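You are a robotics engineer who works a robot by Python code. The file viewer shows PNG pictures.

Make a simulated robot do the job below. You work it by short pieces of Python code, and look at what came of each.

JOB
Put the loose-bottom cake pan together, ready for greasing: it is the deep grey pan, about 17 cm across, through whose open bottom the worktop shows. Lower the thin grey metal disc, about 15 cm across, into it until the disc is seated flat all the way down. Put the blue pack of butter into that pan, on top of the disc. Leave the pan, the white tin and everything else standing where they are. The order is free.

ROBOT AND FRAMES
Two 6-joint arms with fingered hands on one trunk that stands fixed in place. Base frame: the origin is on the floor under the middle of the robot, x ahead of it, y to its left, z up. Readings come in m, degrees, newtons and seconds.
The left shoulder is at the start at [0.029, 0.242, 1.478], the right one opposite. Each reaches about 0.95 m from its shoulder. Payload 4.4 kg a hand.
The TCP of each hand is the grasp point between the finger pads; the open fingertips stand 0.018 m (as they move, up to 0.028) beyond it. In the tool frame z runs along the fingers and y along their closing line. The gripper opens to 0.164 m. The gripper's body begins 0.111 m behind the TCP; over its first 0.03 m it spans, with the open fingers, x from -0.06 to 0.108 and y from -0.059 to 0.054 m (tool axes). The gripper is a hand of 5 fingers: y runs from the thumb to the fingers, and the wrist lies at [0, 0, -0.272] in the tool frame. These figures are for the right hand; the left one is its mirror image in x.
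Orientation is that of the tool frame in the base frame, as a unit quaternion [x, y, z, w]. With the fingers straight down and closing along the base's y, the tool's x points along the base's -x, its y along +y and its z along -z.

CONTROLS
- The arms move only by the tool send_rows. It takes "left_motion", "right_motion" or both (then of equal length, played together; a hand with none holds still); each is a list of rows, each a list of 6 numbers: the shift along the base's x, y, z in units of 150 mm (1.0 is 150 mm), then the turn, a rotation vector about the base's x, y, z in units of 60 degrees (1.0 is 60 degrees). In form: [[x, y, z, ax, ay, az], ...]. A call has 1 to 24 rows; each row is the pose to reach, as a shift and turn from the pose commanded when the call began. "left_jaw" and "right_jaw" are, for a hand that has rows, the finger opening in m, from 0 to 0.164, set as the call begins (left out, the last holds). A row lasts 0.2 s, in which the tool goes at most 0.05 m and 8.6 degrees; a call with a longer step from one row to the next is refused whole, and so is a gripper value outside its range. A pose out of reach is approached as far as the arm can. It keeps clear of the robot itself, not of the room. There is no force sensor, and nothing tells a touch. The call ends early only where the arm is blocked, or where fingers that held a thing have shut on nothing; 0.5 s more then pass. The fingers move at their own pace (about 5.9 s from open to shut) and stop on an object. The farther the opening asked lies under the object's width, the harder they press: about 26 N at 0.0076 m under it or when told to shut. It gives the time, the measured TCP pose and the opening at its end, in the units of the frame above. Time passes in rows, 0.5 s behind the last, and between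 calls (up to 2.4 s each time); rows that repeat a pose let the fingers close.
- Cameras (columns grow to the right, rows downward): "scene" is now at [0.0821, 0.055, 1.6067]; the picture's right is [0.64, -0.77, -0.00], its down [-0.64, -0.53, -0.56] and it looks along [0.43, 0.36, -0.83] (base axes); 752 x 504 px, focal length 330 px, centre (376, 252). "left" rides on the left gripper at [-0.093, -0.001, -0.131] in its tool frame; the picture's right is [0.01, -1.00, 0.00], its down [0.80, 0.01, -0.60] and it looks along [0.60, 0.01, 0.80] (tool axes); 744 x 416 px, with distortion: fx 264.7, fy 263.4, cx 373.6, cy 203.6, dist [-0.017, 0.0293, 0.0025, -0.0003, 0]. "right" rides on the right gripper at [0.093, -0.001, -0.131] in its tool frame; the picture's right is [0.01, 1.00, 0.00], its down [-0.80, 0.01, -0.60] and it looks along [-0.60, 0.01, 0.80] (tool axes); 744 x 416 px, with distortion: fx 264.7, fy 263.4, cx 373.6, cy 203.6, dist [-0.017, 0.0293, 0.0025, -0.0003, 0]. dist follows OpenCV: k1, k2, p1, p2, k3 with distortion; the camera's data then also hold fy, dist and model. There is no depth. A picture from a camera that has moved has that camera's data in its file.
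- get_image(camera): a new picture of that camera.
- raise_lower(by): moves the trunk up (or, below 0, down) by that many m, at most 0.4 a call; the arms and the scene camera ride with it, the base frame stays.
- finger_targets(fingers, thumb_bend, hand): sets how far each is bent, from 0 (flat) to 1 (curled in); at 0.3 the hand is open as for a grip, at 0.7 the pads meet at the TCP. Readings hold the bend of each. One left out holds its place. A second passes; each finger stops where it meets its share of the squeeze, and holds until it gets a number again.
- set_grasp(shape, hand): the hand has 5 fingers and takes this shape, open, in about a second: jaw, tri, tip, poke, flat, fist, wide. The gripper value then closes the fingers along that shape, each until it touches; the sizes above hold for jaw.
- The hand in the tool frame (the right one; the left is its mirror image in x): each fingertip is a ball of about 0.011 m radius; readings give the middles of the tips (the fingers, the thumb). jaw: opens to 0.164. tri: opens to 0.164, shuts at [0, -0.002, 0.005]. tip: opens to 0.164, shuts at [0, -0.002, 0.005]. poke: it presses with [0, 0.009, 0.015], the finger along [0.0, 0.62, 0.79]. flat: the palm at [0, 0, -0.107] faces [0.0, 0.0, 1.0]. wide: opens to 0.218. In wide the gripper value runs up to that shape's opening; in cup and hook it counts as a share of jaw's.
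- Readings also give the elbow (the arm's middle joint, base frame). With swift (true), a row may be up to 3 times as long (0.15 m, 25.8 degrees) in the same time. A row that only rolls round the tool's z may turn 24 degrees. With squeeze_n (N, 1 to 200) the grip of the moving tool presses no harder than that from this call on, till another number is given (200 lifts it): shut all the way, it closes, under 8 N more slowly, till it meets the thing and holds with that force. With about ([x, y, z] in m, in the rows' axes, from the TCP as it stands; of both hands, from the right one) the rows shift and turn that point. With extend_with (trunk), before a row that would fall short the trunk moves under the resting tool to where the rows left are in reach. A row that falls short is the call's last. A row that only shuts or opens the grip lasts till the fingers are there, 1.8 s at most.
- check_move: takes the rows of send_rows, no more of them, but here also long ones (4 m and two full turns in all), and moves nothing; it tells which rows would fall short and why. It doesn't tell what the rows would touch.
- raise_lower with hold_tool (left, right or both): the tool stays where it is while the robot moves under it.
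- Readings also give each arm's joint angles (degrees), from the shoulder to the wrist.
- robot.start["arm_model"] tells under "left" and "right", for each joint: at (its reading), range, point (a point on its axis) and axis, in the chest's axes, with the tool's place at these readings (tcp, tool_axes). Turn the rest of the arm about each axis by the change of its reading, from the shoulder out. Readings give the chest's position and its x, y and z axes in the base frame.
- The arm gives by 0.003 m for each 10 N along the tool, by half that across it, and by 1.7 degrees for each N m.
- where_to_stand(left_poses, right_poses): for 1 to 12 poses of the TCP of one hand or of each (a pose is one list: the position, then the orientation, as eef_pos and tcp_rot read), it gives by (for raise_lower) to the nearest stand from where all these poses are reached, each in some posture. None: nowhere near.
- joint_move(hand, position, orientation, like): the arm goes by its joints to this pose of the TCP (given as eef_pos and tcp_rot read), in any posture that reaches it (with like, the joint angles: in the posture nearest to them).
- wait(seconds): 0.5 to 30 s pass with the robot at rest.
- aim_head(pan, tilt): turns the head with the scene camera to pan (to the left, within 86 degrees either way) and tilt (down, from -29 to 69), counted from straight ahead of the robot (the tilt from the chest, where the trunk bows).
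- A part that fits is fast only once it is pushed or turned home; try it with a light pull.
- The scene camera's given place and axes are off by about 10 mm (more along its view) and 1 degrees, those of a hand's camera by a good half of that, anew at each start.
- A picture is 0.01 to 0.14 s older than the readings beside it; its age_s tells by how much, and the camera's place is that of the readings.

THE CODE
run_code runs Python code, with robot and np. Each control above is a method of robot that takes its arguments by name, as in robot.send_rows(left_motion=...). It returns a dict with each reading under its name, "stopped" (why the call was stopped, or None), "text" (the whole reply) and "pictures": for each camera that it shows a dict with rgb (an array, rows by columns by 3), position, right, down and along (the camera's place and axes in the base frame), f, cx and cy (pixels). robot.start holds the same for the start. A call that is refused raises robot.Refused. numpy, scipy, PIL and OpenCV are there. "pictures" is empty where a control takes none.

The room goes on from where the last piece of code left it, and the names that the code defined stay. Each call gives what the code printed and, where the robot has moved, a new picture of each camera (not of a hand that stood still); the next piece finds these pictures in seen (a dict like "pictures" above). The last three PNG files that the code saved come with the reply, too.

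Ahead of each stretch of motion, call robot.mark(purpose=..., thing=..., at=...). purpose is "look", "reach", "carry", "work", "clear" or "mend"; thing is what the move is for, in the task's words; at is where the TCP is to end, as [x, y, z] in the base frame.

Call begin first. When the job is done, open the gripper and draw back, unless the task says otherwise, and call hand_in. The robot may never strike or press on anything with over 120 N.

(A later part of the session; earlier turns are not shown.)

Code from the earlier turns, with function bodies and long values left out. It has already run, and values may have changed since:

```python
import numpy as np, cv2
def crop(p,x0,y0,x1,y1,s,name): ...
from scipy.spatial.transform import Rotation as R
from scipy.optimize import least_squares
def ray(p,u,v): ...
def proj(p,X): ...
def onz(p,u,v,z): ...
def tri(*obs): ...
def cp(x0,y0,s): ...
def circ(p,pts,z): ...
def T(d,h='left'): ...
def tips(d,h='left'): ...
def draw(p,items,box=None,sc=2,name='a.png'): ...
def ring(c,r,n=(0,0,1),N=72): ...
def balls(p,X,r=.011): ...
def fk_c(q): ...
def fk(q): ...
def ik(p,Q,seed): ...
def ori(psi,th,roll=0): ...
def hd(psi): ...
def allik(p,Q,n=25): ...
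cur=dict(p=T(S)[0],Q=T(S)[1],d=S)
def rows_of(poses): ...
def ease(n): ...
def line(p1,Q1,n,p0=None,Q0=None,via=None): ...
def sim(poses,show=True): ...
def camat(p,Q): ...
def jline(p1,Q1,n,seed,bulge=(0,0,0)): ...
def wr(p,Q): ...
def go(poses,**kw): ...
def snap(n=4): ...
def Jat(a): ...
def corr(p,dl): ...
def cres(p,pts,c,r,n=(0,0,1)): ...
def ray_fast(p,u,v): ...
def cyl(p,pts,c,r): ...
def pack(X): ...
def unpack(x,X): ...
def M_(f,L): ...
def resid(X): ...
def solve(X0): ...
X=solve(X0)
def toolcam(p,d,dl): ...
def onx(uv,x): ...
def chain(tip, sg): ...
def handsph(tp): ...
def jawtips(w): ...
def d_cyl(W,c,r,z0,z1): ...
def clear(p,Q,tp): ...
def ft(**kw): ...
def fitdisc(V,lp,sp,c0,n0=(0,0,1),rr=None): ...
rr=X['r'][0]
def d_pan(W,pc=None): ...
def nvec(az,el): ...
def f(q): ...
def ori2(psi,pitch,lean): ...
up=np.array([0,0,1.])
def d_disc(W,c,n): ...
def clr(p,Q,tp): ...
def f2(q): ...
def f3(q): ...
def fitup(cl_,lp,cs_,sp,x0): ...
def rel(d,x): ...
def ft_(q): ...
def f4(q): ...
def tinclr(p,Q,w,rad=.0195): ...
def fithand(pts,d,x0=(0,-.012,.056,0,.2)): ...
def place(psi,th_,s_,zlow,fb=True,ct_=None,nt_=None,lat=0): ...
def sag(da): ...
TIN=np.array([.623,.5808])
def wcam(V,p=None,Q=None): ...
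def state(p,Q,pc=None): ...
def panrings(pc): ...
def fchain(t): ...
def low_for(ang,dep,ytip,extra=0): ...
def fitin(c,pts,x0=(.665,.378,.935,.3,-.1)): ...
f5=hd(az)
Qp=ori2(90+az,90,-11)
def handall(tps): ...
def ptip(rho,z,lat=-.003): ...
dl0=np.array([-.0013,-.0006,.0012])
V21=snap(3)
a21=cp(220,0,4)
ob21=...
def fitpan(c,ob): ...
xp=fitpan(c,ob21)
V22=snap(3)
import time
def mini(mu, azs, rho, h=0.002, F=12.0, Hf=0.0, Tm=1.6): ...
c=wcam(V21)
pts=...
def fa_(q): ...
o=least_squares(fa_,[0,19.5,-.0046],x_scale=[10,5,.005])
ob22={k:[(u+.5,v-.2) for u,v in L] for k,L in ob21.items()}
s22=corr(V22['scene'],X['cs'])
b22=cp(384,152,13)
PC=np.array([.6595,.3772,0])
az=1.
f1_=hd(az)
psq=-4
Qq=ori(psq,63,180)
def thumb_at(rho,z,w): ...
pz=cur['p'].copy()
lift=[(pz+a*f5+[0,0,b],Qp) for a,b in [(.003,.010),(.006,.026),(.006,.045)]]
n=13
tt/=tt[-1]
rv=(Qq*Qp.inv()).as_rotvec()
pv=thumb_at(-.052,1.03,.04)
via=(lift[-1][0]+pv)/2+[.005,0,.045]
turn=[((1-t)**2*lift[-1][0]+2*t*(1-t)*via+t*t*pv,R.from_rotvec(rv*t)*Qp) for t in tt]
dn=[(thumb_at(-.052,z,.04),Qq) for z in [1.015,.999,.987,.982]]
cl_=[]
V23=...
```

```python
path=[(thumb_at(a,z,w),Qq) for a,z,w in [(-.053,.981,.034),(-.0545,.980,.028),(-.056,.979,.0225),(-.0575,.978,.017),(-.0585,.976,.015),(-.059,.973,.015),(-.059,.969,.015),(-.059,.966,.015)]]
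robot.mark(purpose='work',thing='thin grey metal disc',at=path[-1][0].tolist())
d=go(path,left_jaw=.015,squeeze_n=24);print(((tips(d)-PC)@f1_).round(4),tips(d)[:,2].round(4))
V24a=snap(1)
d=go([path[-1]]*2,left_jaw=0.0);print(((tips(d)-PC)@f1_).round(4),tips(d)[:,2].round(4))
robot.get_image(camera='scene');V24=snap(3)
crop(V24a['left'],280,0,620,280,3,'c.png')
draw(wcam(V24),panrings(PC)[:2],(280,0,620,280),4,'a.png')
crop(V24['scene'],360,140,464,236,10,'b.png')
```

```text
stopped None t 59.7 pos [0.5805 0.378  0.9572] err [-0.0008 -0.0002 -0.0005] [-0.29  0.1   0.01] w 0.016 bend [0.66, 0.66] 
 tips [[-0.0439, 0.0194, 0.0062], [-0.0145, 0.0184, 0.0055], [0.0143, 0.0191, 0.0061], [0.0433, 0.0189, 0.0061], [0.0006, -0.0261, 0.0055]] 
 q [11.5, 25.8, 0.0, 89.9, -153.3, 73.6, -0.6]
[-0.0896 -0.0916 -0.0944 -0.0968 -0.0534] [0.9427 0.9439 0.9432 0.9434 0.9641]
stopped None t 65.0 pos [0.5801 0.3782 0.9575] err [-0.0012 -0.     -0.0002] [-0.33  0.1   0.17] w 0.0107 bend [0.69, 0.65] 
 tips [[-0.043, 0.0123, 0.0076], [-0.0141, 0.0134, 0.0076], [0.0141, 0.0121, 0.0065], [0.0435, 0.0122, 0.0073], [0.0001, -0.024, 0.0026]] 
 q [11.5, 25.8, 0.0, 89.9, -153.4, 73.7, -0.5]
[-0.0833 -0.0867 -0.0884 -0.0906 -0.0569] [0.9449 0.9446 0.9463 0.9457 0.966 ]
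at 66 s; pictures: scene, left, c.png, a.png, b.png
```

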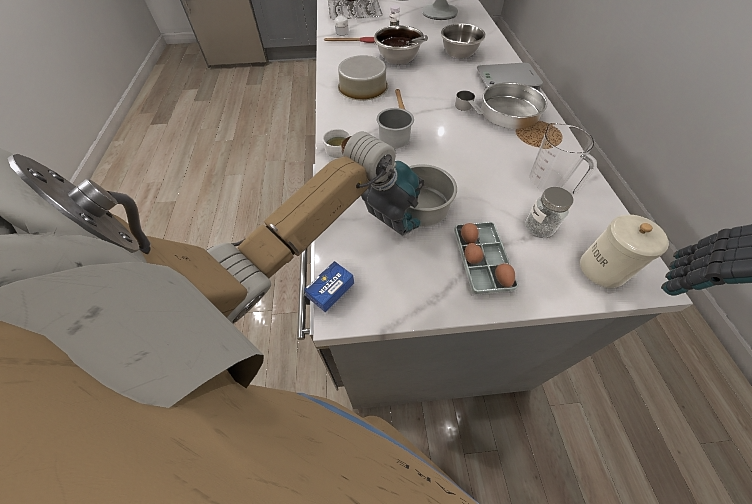

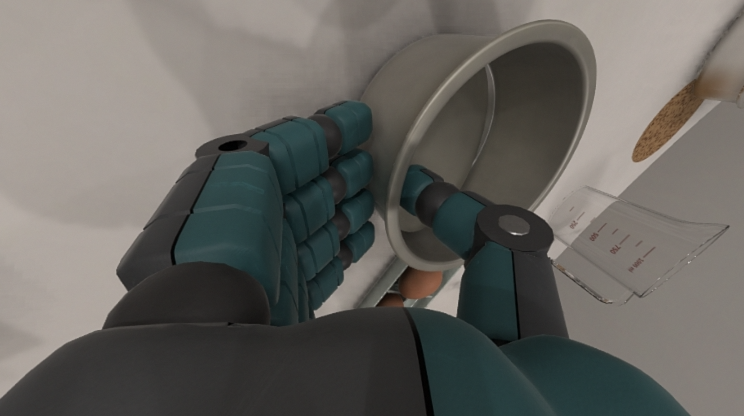

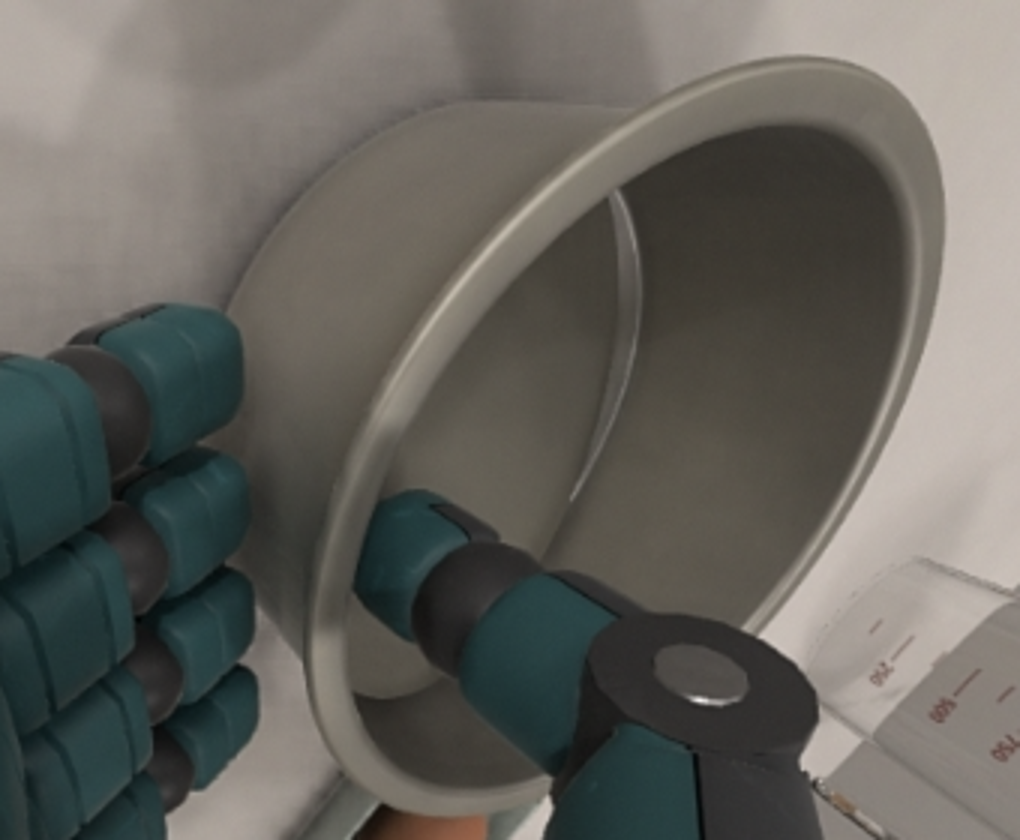

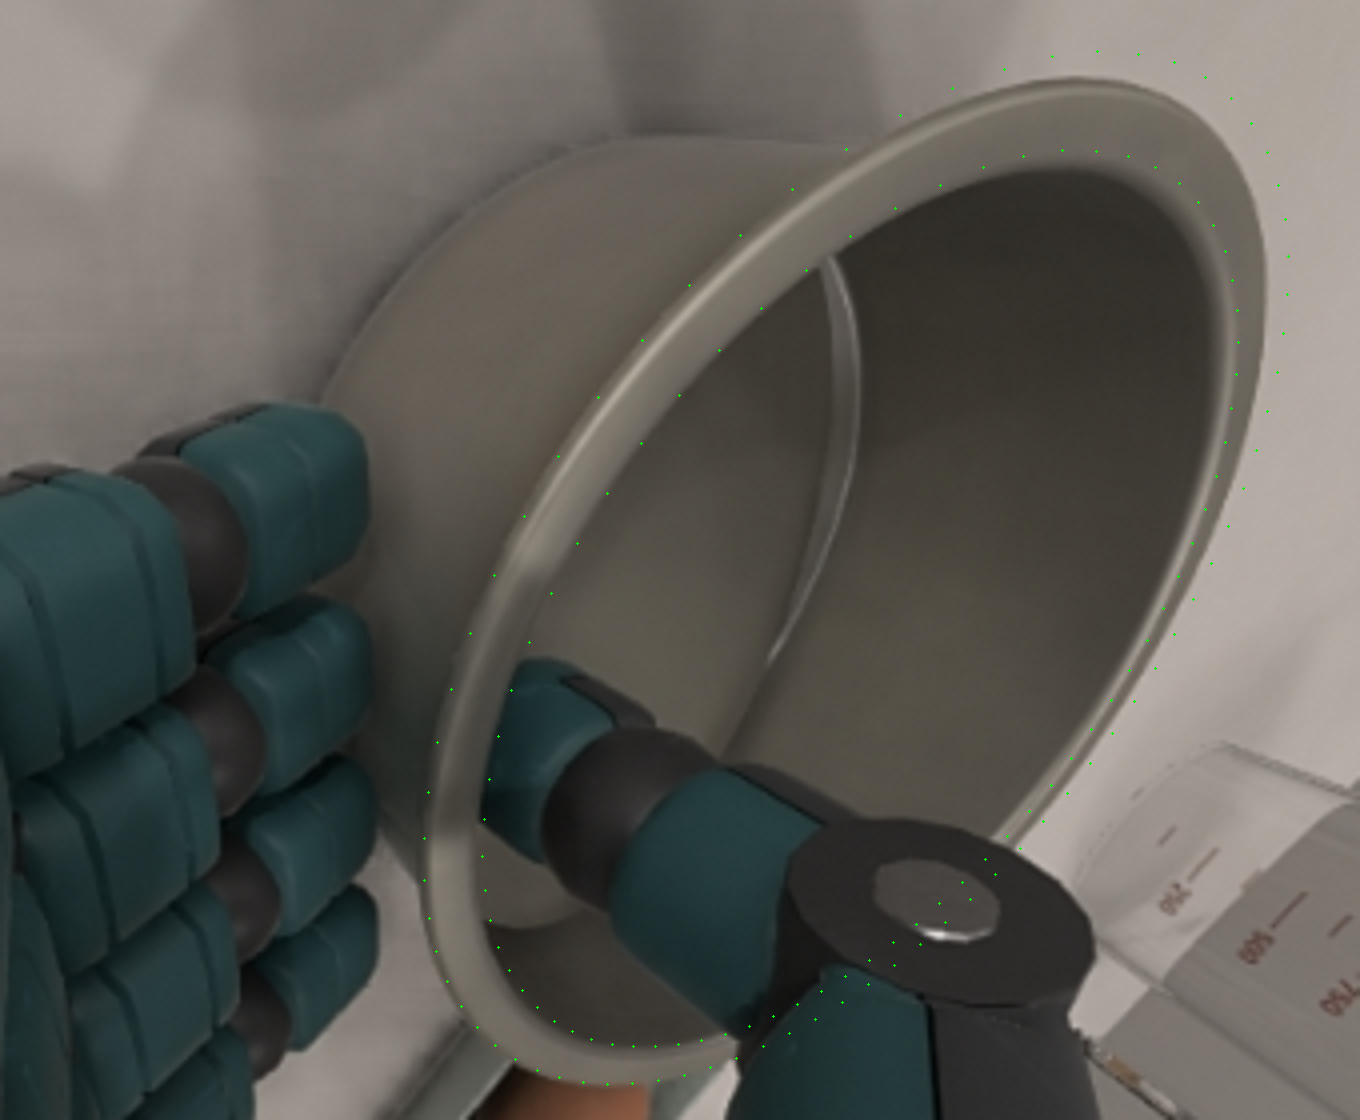

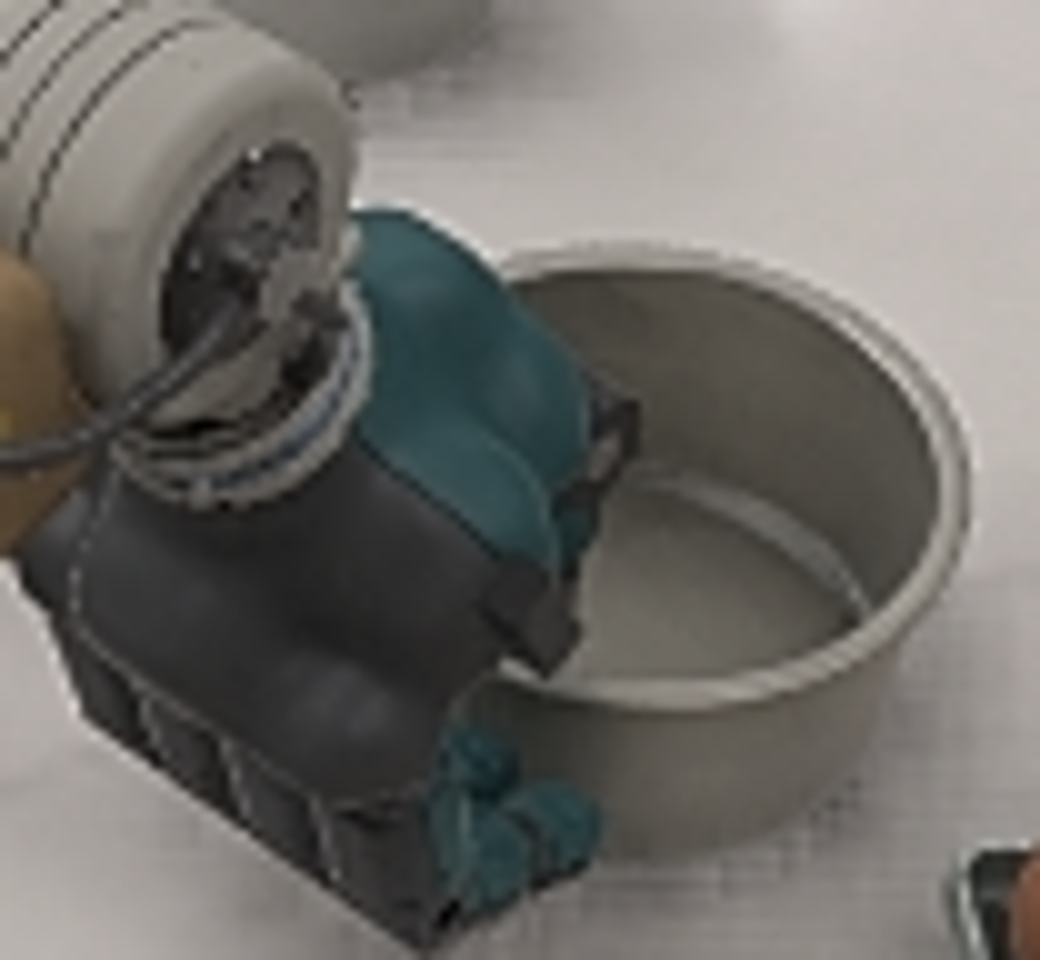

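```python
a24=cp(280,0,4);c24=cp(280,0,3)
ob24=dict(rout=M_(a24,[(420,870),(432,750),(470,615),(540,480),(630,350),(740,235),(860,148),(970,96),(1080,77),(1170,95),(1235,155),(1267,280),(1252,420),(1205,560),(1130,700),(1030,835),(700,1072),(610,1085),(520,1062),(450,990)]),
 rin=M_(a24,[(473,870),(490,750),(535,625),(605,495),(700,368),(820,255),(940,188),(1060,163),(1150,188),(1202,250),(1218,340),(1200,480),(1150,620),(1080,740),(1010,828),(700,1040),(620,1045),(545,1020),(492,955)]),
 bot=M_(a24,[(325,395),(380,300),(460,215),(540,163),(620,137)]),led=M_(a24,[(835,260),(853,315),(862,390),(854,475),(830,555),(800,615),(772,657)]))
ob24a=dict(rout=M_(c24,[(304,640),(315,550),(347,450),(400,355),(470,260),(550,175),(640,110),(725,70),(805,55),(875,70),(922,118),(945,210),(935,315),(898,420),(842,525),(765,625),(520,806),(450,816),(380,795),(328,740)]),
 rin=M_(c24,[(346,650),(360,555),(395,460),(448,368),(520,272),(610,188),(700,138),(790,120),(855,138),(895,190),(907,260),(893,360),(855,465),(803,555),(750,620),(520,781),(460,786),(400,765),(360,715)]),
 bot=M_(c24,[(232,305),(275,230),(335,165),(400,120),(460,101)]),led=M_(c24,[(620,192),(636,238),(642,292),(636,355),(618,415),(596,462),(574,497)]))
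ob23=dict(rout=M_(a24,[(424,810),(438,690),(475,560),(540,430),(625,310),(730,200),(840,120),(940,72),(1040,55),(1130,73),(1200,140),(1232,280),(1217,410),(1172,545),(1100,675),(1000,800),(700,1020),(610,1034),(520,1010),(452,935)]),
 rin=M_(a24,[(474,810),(490,690),(530,570),(600,445),(690,328),(805,222),(915,160),(1020,137),(1110,163),(1163,230),(1181,330),(1165,460),(1115,600),(1045,720),(965,815),(700,988),(620,995),(545,970),(492,900)]),
 bot=M_(a24,[(282,560),(300,435),(360,305),(450,205),(530,152),(620,120)]),led=M_(a24,[(815,222),(838,280),(850,370),(840,455),(818,530),(790,590),(764,635)]))
for V,ob in [(V23,ob23),(V24a,ob24a),(V24,ob24)]:
    xq=fitpan(wcam(V),ob);W=tips(V['d'])-[xq[0],xq[1],xq[2]]
    print('rho',np.linalg.norm(W[:,:2],axis=1).round(4),'az',np.degrees(np.arctan2(-W[4,1],-W[4,0])).round(1),'z',W[:,2].round(4),'thumb over disc',((W[4,2]-.0015-(.0652-W[4,0])*np.tan(np.radians(19.7)))*.94).round(4))
```

```text
[0.6609 0.3769 0.91   0.0758 0.086  0.0768 0.0764 0.0744 0.065 ] 0.5
rho [0.1159 0.1098 0.1115 0.1193 0.0526] az 0.5 z [0.0387 0.0394 0.0386 0.0392 0.0711] thumb over disc 0.0258
[0.6577 0.3756 0.9093 0.075  0.086  0.077  0.0767 0.0737 0.065 ] 0.58
rho [0.1004 0.0918 0.0931 0.1024 0.0516] az -0.1 z [0.0334 0.0346 0.0339 0.0341 0.0548] thumb over disc 0.0108
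[0.6589 0.3757 0.9097 0.0751 0.086  0.077  0.0767 0.0738 0.065 ] 0.66
rho [0.0953 0.0881 0.0883 0.098  0.0563] az -1.0 z [0.0352 0.0348 0.0366 0.036  0.0563] thumb over disc 0.0106
at 66 s; pictures: none, as the robot has not moved
```

```python
PC=np.array([xq[0],xq[1],0]);dl0=T(V24['d'])[0]-cur['p']-[0,0,.0005];az=0.;f1_=hd(az);zt_=xq[2]
def th_pose(rho,z,w,pit):
    Q=ori(psq,pit,180);return PC+rho*f1_+[0,0,zt_+z]-Q.apply([0,-.0143-w/2,.003])-dl0,Q
path=[(cur['p'].copy(),cur['Q'])]+[th_pose(a,z,.02,pt_) for a,z,pt_ in [(-.0565,.061,62),(-.0575,.065,58),(-.059,.066,53),(-.0602,.065,50),(-.0605,.062,49.5),(-.0605,.059,49.5),(-.0612,.056,49.5),(-.062,.054,49.5)]]
print((path[1][0]-path[0][0]).round(4));sim(path,False)
for p,Q in path:
    HA=handall(jawtips(.02));HA[72:75,3]=.013;dp=d_pan(p+dl0+Q.apply(HA[:,:3]))-HA[:,3];print(dp[:72].min().round(4),dp[72:].min().round(4),end=' | ')
d=go(path,left_jaw=.02);print(((tips(d)-PC)@f1_).round(4),(tips(d)[:,2]-zt_).round(4))
robot.get_image(camera='scene');V25=snap(3)
draw(wcam(V25),panrings(PC)[:2],(280,0,620,280),4,'a.png')
crop(V25['scene'],360,140,464,236,10,'b.png')
```

```text
[-0.0005 -0.0009  0.005 ]
every row is in reach
left fingertips at the last pose, as now bent (base frame): [[0.575, 0.42, 0.938], [0.573, 0.391, 0.938], [0.571, 0.363, 0.938], [0.569, 0.334, 0.938], [0.597, 0.375, 0.964]]
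0.0043 0.0075 | 0.0043 0.0069 | 0.0035 0.006 | 0.0025 0.004 | 0.002 0.002 | 0.002 0.0009 | 0.002 -0.0006 | 0.0027 -0.0023 | 0.0035 -0.0035 | stopped None t 71.6 pos [0.5788 0.3769 0.9534] err [ 0.001  -0.0002  0.0024] [ 0.09 -0.25 -0.02] w 0.0203 bend [0.65, 0.65] 
 tips [[-0.0433, 0.0212, 0.0066], [-0.0134, 0.021, 0.0069], [0.0141, 0.0209, 0.0067], [0.0431, 0.0218, 0.0075], [-0.0002, -0.0254, 0.004]] 
 q [2.4, 24.6, 0.0, 94.3, -154.2, 55.2, -1.9]
[-0.0888 -0.0906 -0.0926 -0.0948 -0.0583] [0.0249 0.0247 0.0249 0.0237 0.0572]
at 72 s; pictures: scene, left, a.png, b.png
```

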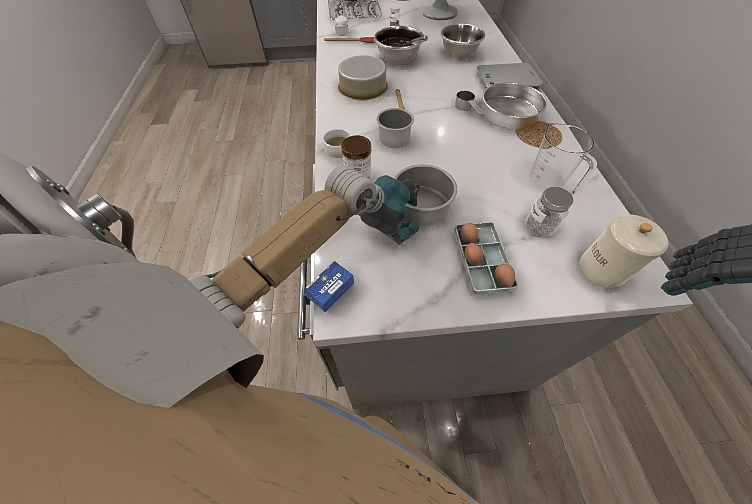

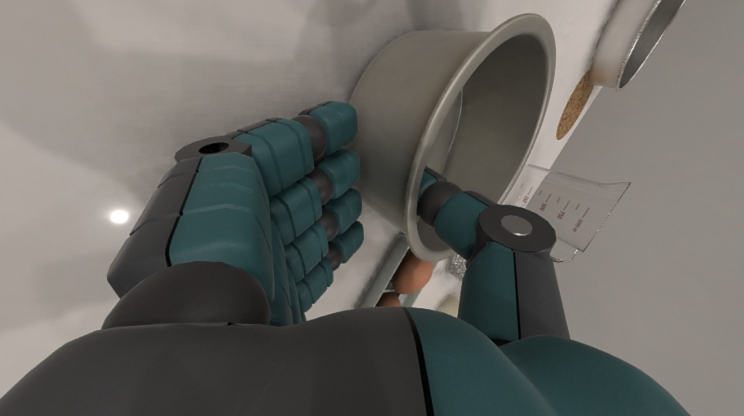

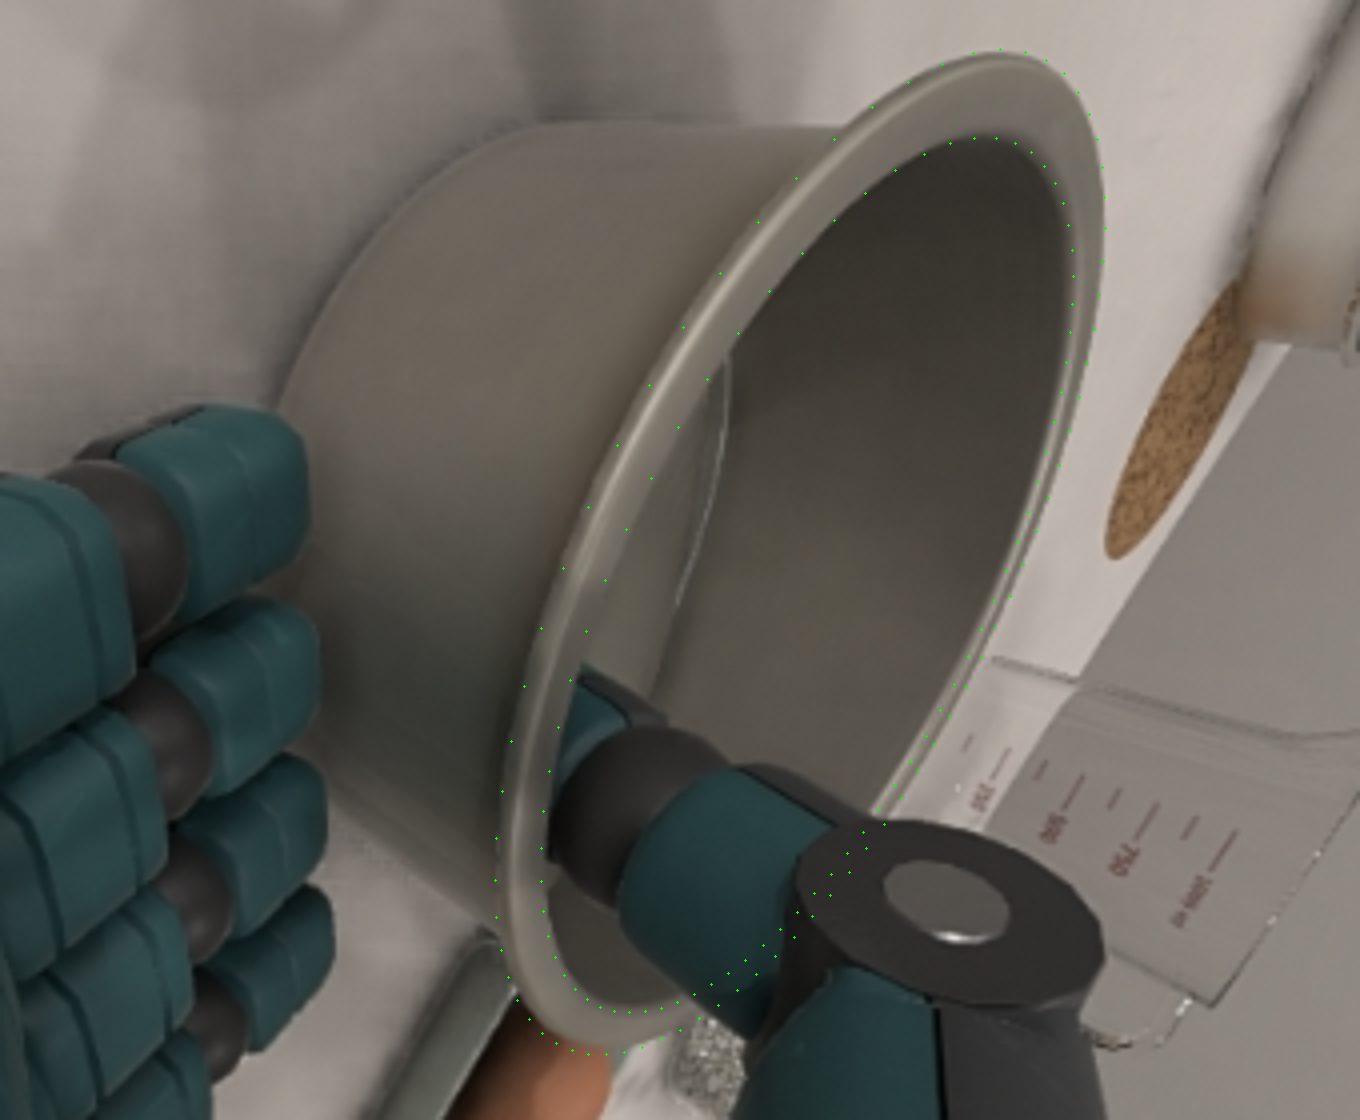

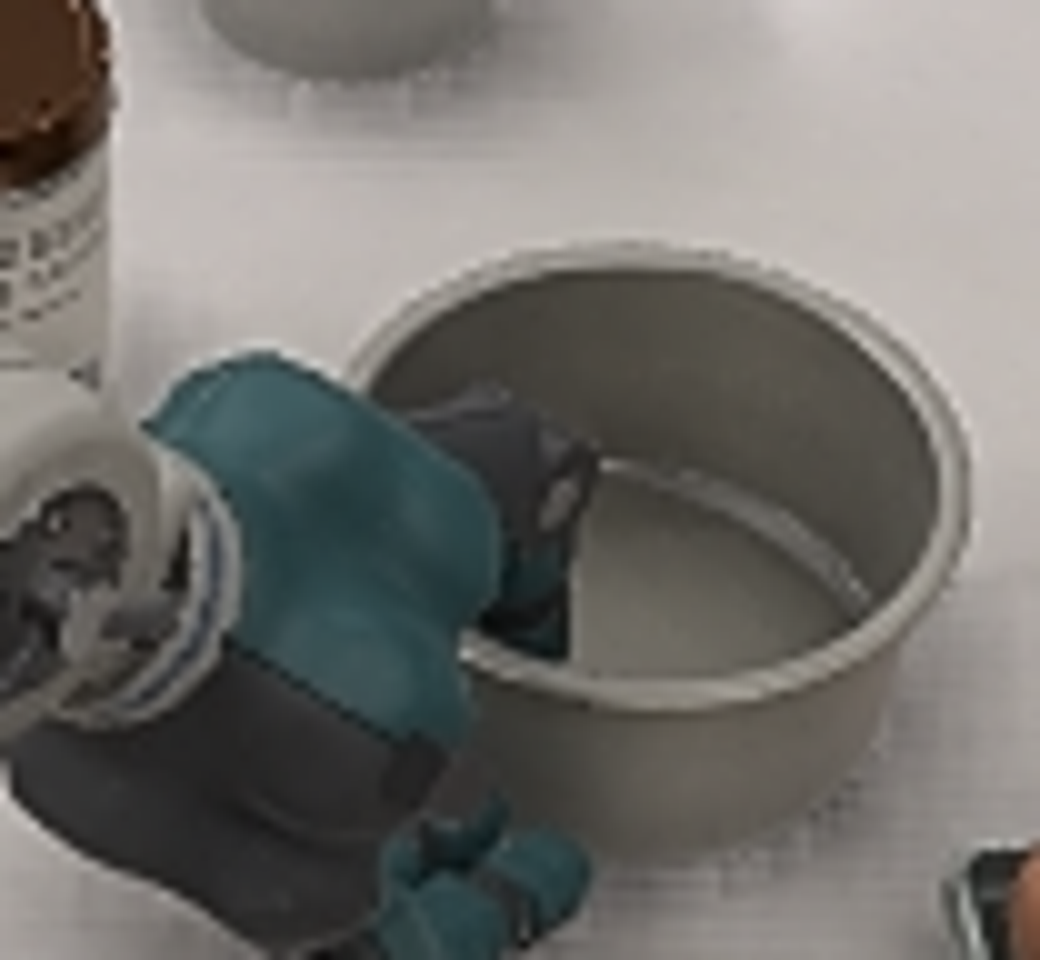

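```python
pz=cur['p'].copy()
d=go([(pz+[0,0,-b],cur['Q']) for b in [.0003,.0006,.001,.0015,.002,.0025]],left_jaw=0.0,squeeze_n=26);print(((tips(d)-PC)@f1_).round(4),(tips(d)[:,2]-zt_).round(4))
robot.get_image(camera='scene');V26=snap(3)
draw(wcam(V26),panrings(PC)[:2],(280,0,620,280),4,'a.png')
crop(V26['scene'],360,140,464,236,10,'b.png')
```

```text
stopped None t 73.7 pos [0.5772 0.3745 0.9554] err [-0.0006 -0.0026  0.0069] [ 0.13 -0.07 -0.1 ] w 0.0115 bend [0.71, 0.65] 
 tips [[-0.0433, 0.0078, 0.0048], [-0.0138, 0.0077, 0.0051], [0.0137, 0.0078, 0.0057], [0.0427, 0.0074, 0.0047], [-0.0001, -0.0212, 0.0005]] 
 q [2.5, 24.6, 0.0, 94.4, -154.1, 55.5, -1.9]
[-0.0814 -0.0833 -0.0849 -0.0874 -0.0653] [0.037  0.0368 0.0362 0.0372 0.0591]
at 74 s; pictures: scene, left, a.png, b.png
```

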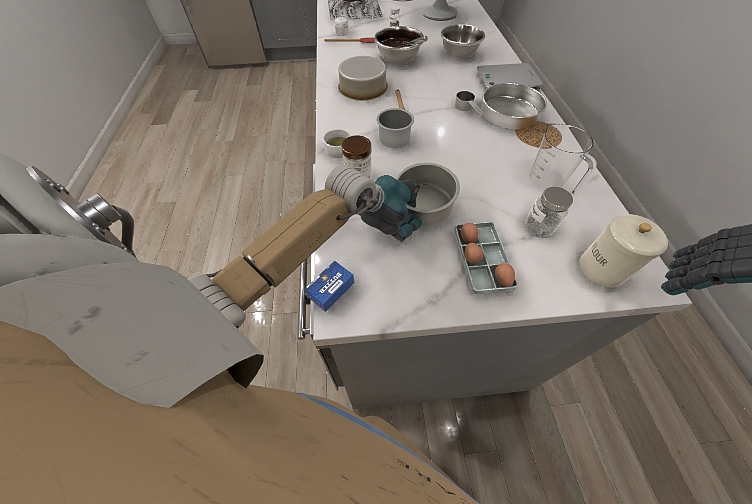

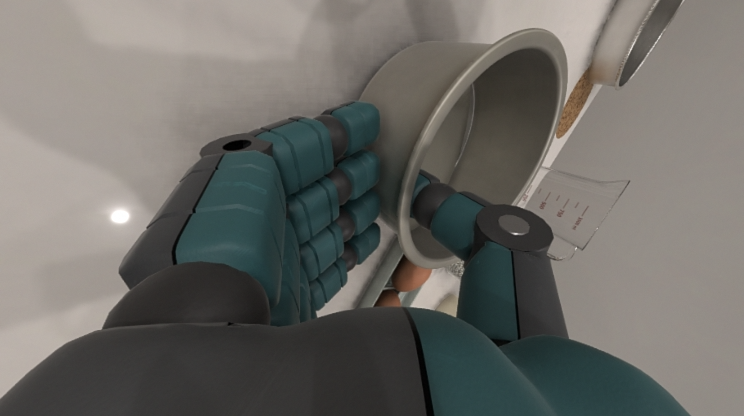

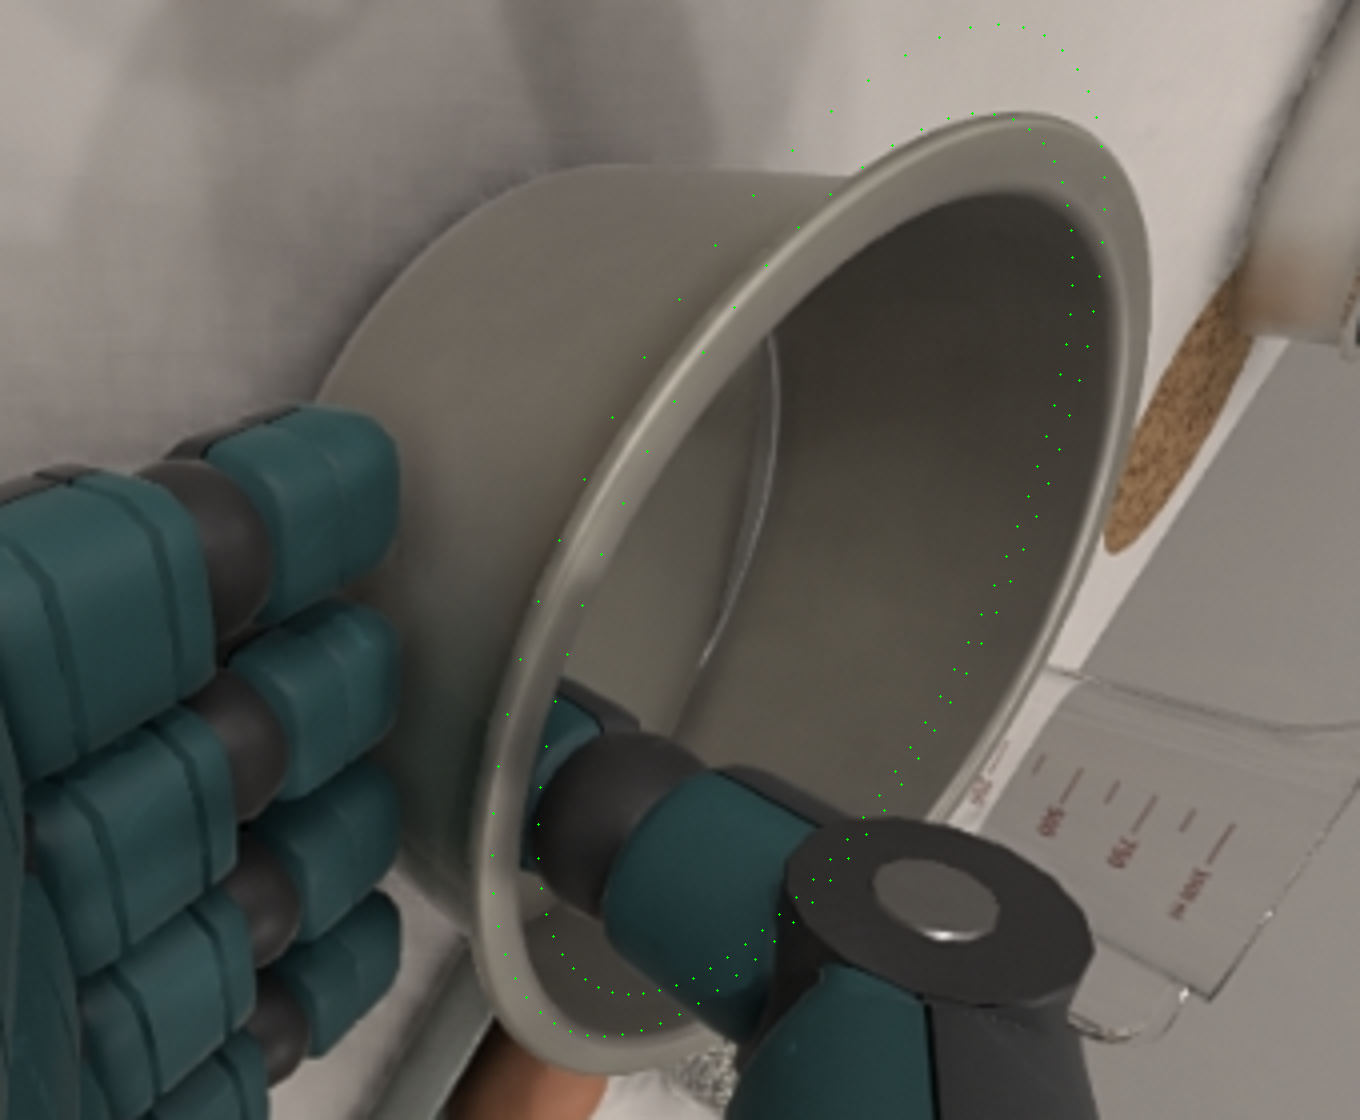

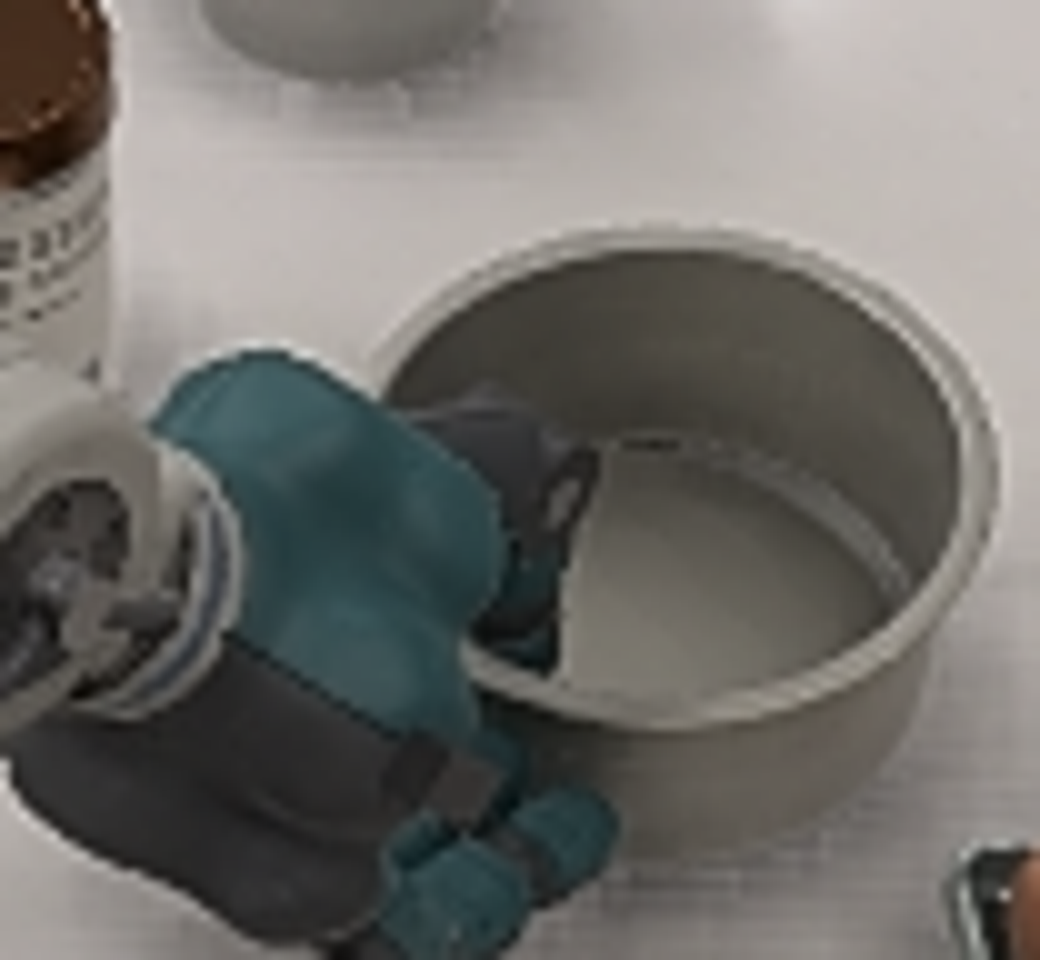

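```python
path=[(cur['p']+[0,0,.001],cur['Q']),(cur['p']+[0,0,.002],cur['Q']),(cur['p']+[0,0,.003],cur['Q'])]+[th_pose(a,z,.022,pt_) for a,z,pt_ in [(-.060,.058,50),(-.058,.062,52),(-.056,.064,57),(-.0545,.065,64),(-.0535,.0655,71),(-.053,.066,77),(-.053,.066,80)]]
for p,Q in path:
    HA=handall(jawtips(.022));HA[72:75,3]=.013;dp=d_pan(p+dl0+Q.apply(HA[:,:3]))-HA[:,3];print(dp[:72].min().round(4),dp[72:].min().round(4),end=' | ')
sim(path,False)
robot.mark(purpose='mend',thing='thin grey metal disc',at=path[-1][0].tolist())
d=go(path,left_jaw=.022)
robot.get_image(camera='scene');V27=snap(3)
draw(wcam(V27),panrings(PC)[:2],(300,0,700,280),3,'a.png')
draw(corr(V27['scene'],X['cs']),panrings(PC)[:2],(360,140,464,236),10,'b.png')
```

```text
0.0043 -0.0029 | 0.0043 -0.0028 | 0.0043 -0.0027 | 0.0033 -0.0005 | 0.0025 0.0038 | 0.0032 0.0075 | 0.005 0.0089 | 0.0066 0.0097 | 0.0079 0.0101 | 0.0086 0.0101 | every row is in reach
left fingertips at the last pose, as now bent (base frame): [[0.577, 0.42, 0.969], [0.575, 0.391, 0.969], [0.573, 0.364, 0.969], [0.571, 0.335, 0.969], [0.602, 0.376, 0.978]]
stopped None t 76.2 pos [0.5801 0.3773 0.9741] err [-0.0017 -0.0002 -0.0009] [ 0.03  0.09 -0.07] w 0.023 bend [0.65, 0.64] 
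 tips [[-0.0426, 0.0221, 0.0056], [-0.0144, 0.0223, 0.0062], [0.0141, 0.0222, 0.0057], [0.0432, 0.0219, 0.0066], [0.0002, -0.0245, 0.0036]] 
 q [24.1, 25.4, 0.0, 79.3, -154.3, 93.2, -1.4]
at 76 s; pictures: scene, left, a.png, b.png
```

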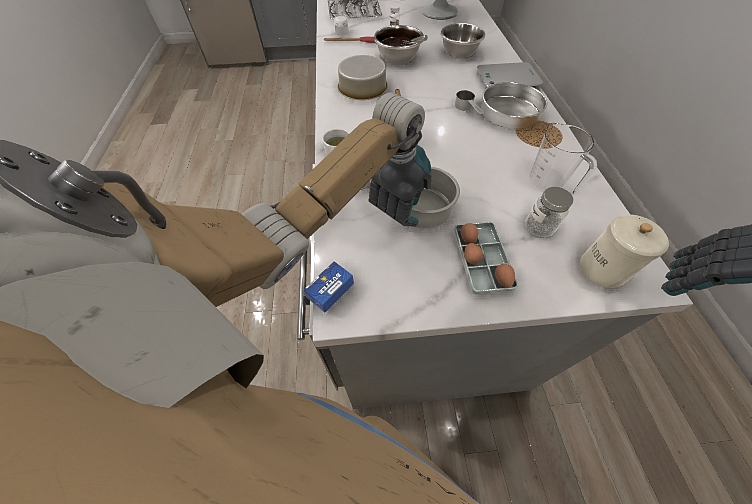

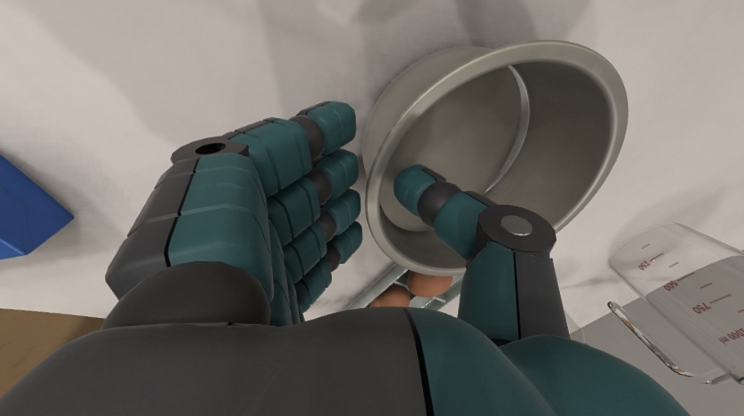

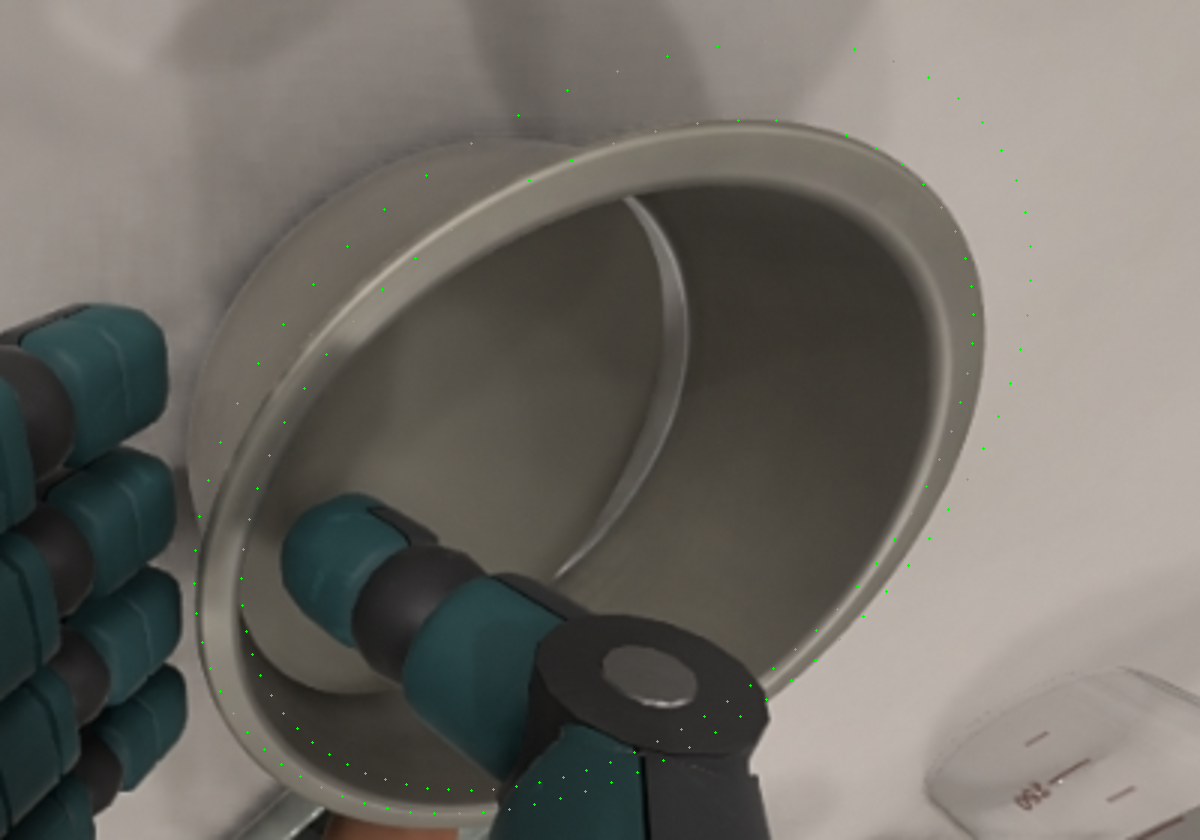

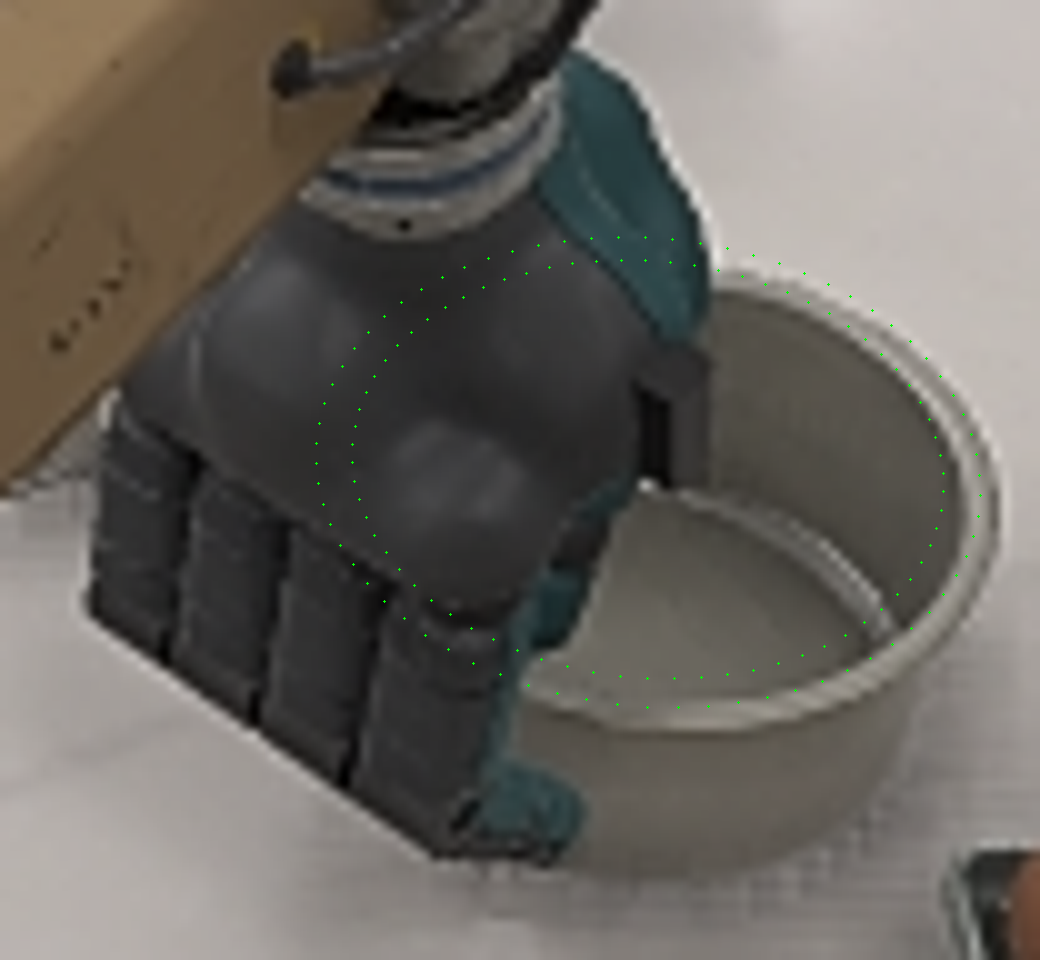

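```python
c27=cp(300,0,3)
ob27=dict(rout=M_(c27,[(196,600),(215,495),(270,385),(360,290),(470,205),(600,145),(745,120),(860,140),(940,195),(985,330),(968,450),(915,565),(845,645),(780,695),(440,828),(340,812),(260,760),(212,685)]),
 rin=M_(c27,[(238,610),(258,510),(315,405),(400,315),(500,247),(620,195),(740,177),(835,195),(900,250),(932,360),(915,470),(868,565),(810,635),(770,670),(440,803),(350,785),(285,740),(248,675)]),
 bot=M_(c27,[(190,430),(220,320),(290,225),(370,170),(450,143)]),led=M_(c27,[(640,200),(675,255),(690,330),(680,410),(650,480),(605,540),(565,575)]))
c=wcam(V27);xq=fitpan(c,ob27);PC=np.array([xq[0],xq[1],0]);zt_=xq[2]
pts=M_(c27,[(245,615),(265,655),(305,683),(355,694),(390,690),(628,203),(655,255),(664,320),(657,400),(632,470),(595,530),(560,572)])
def fa_(q):
    t=np.radians(q[1]);h=hd(q[0]);return cres(c,pts,PC+q[2]*h+[0,0,zt_+.001+rr*np.sin(t)],rr,np.sin(t)*h+np.cos(t)*up)
o=least_squares(fa_,[0,19.5,-.0046],x_scale=[10,5,.005]);print(o.x,o.fun.round(1))
def mini2(mu,A,rho,Bd,Hf,h=.0024,F=8.,Tm=1.8,emax=18):
    # as before, but the ledge meets the disc's rim face (contact normal at most emax above level until it is nearly over)
    B=len(A);Rw=.0745;a=.0648;tt_=.00075;r0=.073-tt_;N=360;ph_=np.linspace(0,2*np.pi,N,endpoint=False);L=np.c_[r0*np.cos(ph_),r0*np.sin(ph_),0*ph_]
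    th0=np.radians(22);c=np.tile([-.0042,0,r0*np.sin(th0)+tt_],(B,1));M=np.tile(R.from_euler('y',th0).as_matrix(),(B,1,1))
    m=2.;I=m*.0015;k=3e5;dt=4e-4;v=np.zeros((B,3));w=np.zeros((B,3));sp=np.zeros((B,5,3))
    A=np.radians(A);Bd=np.radians(Bd);fl=np.c_[(rho*np.cos(A)+.0045)/.94,rho*np.sin(A),0*A];bi=np.arange(B);ff=np.c_[Hf*np.cos(Bd),Hf*np.sin(Bd),-np.ones(B)]*F
    for it in range(int(Tm/dt)):
        E=c[:,None]+L@M.transpose(0,2,1);rad=np.hypot(E[...,0],E[...,1]);n=M[:,:,2]
        side=(E[...,1]*n[:,0,None]-E[...,0]*n[:,1,None])>0
        dw=Rw-rad-tt_;da=np.maximum(a-rad,0);dz=np.maximum(E[...,2]-h,0);dl=np.hypot(da,dz)-tt_;df=E[...,2]-tt_
        Fo=np.zeros((B,3));Fo[:,2]=-.55;To=np.zeros((B,3))
        for j,(dd_,ms) in enumerate([(dw,side),(dw,~side),(dl,side),(dl,~side),(df,side|True)]):
            i=np.where(ms,dd_,9).argmin(1);pen=np.maximum(-dd_[bi,i],0);P=E[bi,i];er=np.c_[P[:,:2]/rad[bi,i,None],np.zeros(B)]
            e=np.arctan2(dz[bi,i],da[bi,i]);e=np.where(e<np.radians(40),np.minimum(e,np.radians(emax)),e)
            nn=-er if j<2 else (-er*np.cos(e)[:,None]+np.outer(np.sin(e),up) if j<4 else np.tile(up,(B,1)))
            ar=P-nn*tt_-c;vp=v+np.cross(w,ar);vn=(vp*nn).sum(1);fn=np.maximum(k*pen-100*vn*(pen>0),0)
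            s_=sp[:,j]+vp*dt;s_-=nn*(s_*nn).sum(1)[:,None];mg=np.linalg.norm(s_,axis=1)*k+1e-12;s_*=np.minimum(1,mu*fn/mg)[:,None];sp[:,j]=s_
            f_=nn*fn[:,None]-k*s_;Fo+=f_;To+=np.cross(ar,f_)
        g=min(1,it*dt/.4);ar=np.einsum('bij,bj->bi',M,fl);Fo+=ff*g;To+=np.cross(ar,ff*g)
        v+=dt*(Fo/m-15*v);w+=dt*(To/I-15*w);c=c+v*dt;M=R.from_rotvec(w*dt).as_matrix()@M
    n=M[:,:,2];return np.degrees(np.arccos(n[:,2])).round(0),np.degrees(np.arctan2(n[:,1],n[:,0])).round(0)
As=[50,70,85,100,120,150,178];Hs=[.3,.7,1.0,1.4,2.0]
A_,H_=[x.ravel() for x in np.meshgrid(As,Hs)]
for mu in [.25,.4]:
    t0=time.time();ti,azs=mini2(mu,A_,np.where(A_>140,.0625,.060),A_,H_);print(mu,As,round(time.time()-t0));print(ti.reshape(5,-1));print(azs.reshape(5,-1))
```

```text
[0.6584 0.3669 0.9097 0.0748 0.0858 0.0772 0.0775 0.0742 0.065 ] 1.01
[-4.40903441e+00  1.88500704e+01 -4.36297526e-03] [-0.2 -1.  -0.1 -0.2 -0.1 -0.6  0.3  0.4 -1.1 -1.2 -0.2  0.9]
0.25 [50, 70, 85, 100, 120, 150, 178] 4
[[20. 20. 20. 20. 20. 18.  0.]
 [20. 20. 20. 20. 20. 18.  0.]
 [20. 20. 20. 20. 20. 18.  0.]
 [22. 25. 24. 23. 20. 18.  0.]
 [22. 25. 25. 23. 20.  0.  0.]]
[[  40.   59.   75.   16.   11.    6.  172.]
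 [  32.   52.   68.   92.   10.    5. -161.]
 [  29.   52.   67.   84.    9.    6. -166.]
 [  10.   25.   33.   42.    8.    6. -173.]
 [   3.   16.   18.   13.    6.  144.  141.]]
0.4 [50, 70, 85, 100, 120, 150, 178] 3
[[20. 20. 20. 20. 19. 19.  0.]
 [20. 20. 20. 20. 20. 18.  0.]
 [22. 25. 25. 24. 20. 18.  0.]
 [23. 27. 26. 22. 20.  0.  0.]
 [22. 25. 25. 22. 20.  0.  0.]]
[[  42.   60.   73.   15.   10.    5. -131.]
 [  31.   53.   67.   84.    8.    4.  165.]
 [  10.   25.   34.   44.    7.    5.  159.]
 [  12.   22.   20.   10.    4. -162. -144.]
 [   3.   18.   18.    3.   -2. -168.  134.]]
at 76 s; pictures: none, as the robot has not moved
```

```python
import inspect
print(cur['p'], cur['Q'])
V=snap(4)
from PIL import Image
Image.fromarray(V['scene']['rgb'].astype(np.uint8)).resize((1504,1008),Image.LANCZOS).save('s.png')
Image.fromarray(V['left']['rgb'].astype(np.uint8)).resize((1488,832),Image.LANCZOS).save('l.png')
print(V['d']['text'][:1500])
```

```text
[0.58180859 0.37745203 0.97501977] Rotation.from_matrix(array([[-6.97564737e-02, -9.82408811e-01,  1.73225179e-01],
                            [-9.97564050e-01,  6.86967162e-02, -1.21130845e-02],
                            [ 2.77555756e-17, -1.73648178e-01, -9.84807753e-01]]))
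time: 76.2
left_eef_pos: [0.5801, 0.3773, 0.9741]
left_tcp_rot: [-0.679, 0.729, -0.063, 0.059]
left_gripper_width: 0.023
left_shape: jaw
left_bend: [0.65, 0.64]
left_fingertips: [[-0.0426, 0.0221, 0.0056], [-0.0144, 0.0223, 0.0062], [0.0141, 0.0222, 0.0057], [0.0432, 0.0219, 0.0066], [0.0002, -0.0245, 0.0036]]
left_joint angles: [24.1, 25.4, 0.0, 79.3, -154.3, 93.2, -1.4]
left_elbow: [0.1997, 0.3787, 1.1992]
right_eef_pos: [0.6624, -0.2408, 1.101]
right_tcp_rot: [0.0, 1.0, -0.002, -0.001]
right_gripper_width: 0.1638
right_shape: jaw
right_bend: [0.3, 0.3]
right_fingertips: [[0.0432, 0.0931, 0.0073], [0.0145, 0.0933, 0.0072], [-0.0138, 0.0931, 0.0066], [-0.0429, 0.0929, 0.0074], [0.0005, -0.0963, 0.0043]]
right_joint angles: [52.7, 14.1, 0.0, 58.2, 16.1, -109.2, -82.0]
right_elbow: [0.3362, -0.2801, 1.2992]
left joints allow a turn about the tool's z of: [170.0, -170.0]
trunk travel left (down, up): [-0.728, 0.014]
chest position: [0.0111, 0.0008, 1.4746]
chest axes: [[1.0, 0.0, -0.0073], [0.0, 1.0, -0.001], [0.0073, 0.001, 1.0]]
head pan, tilt: [39.8, 55.7]
at 76 s; pictures: s.png, l.png
```

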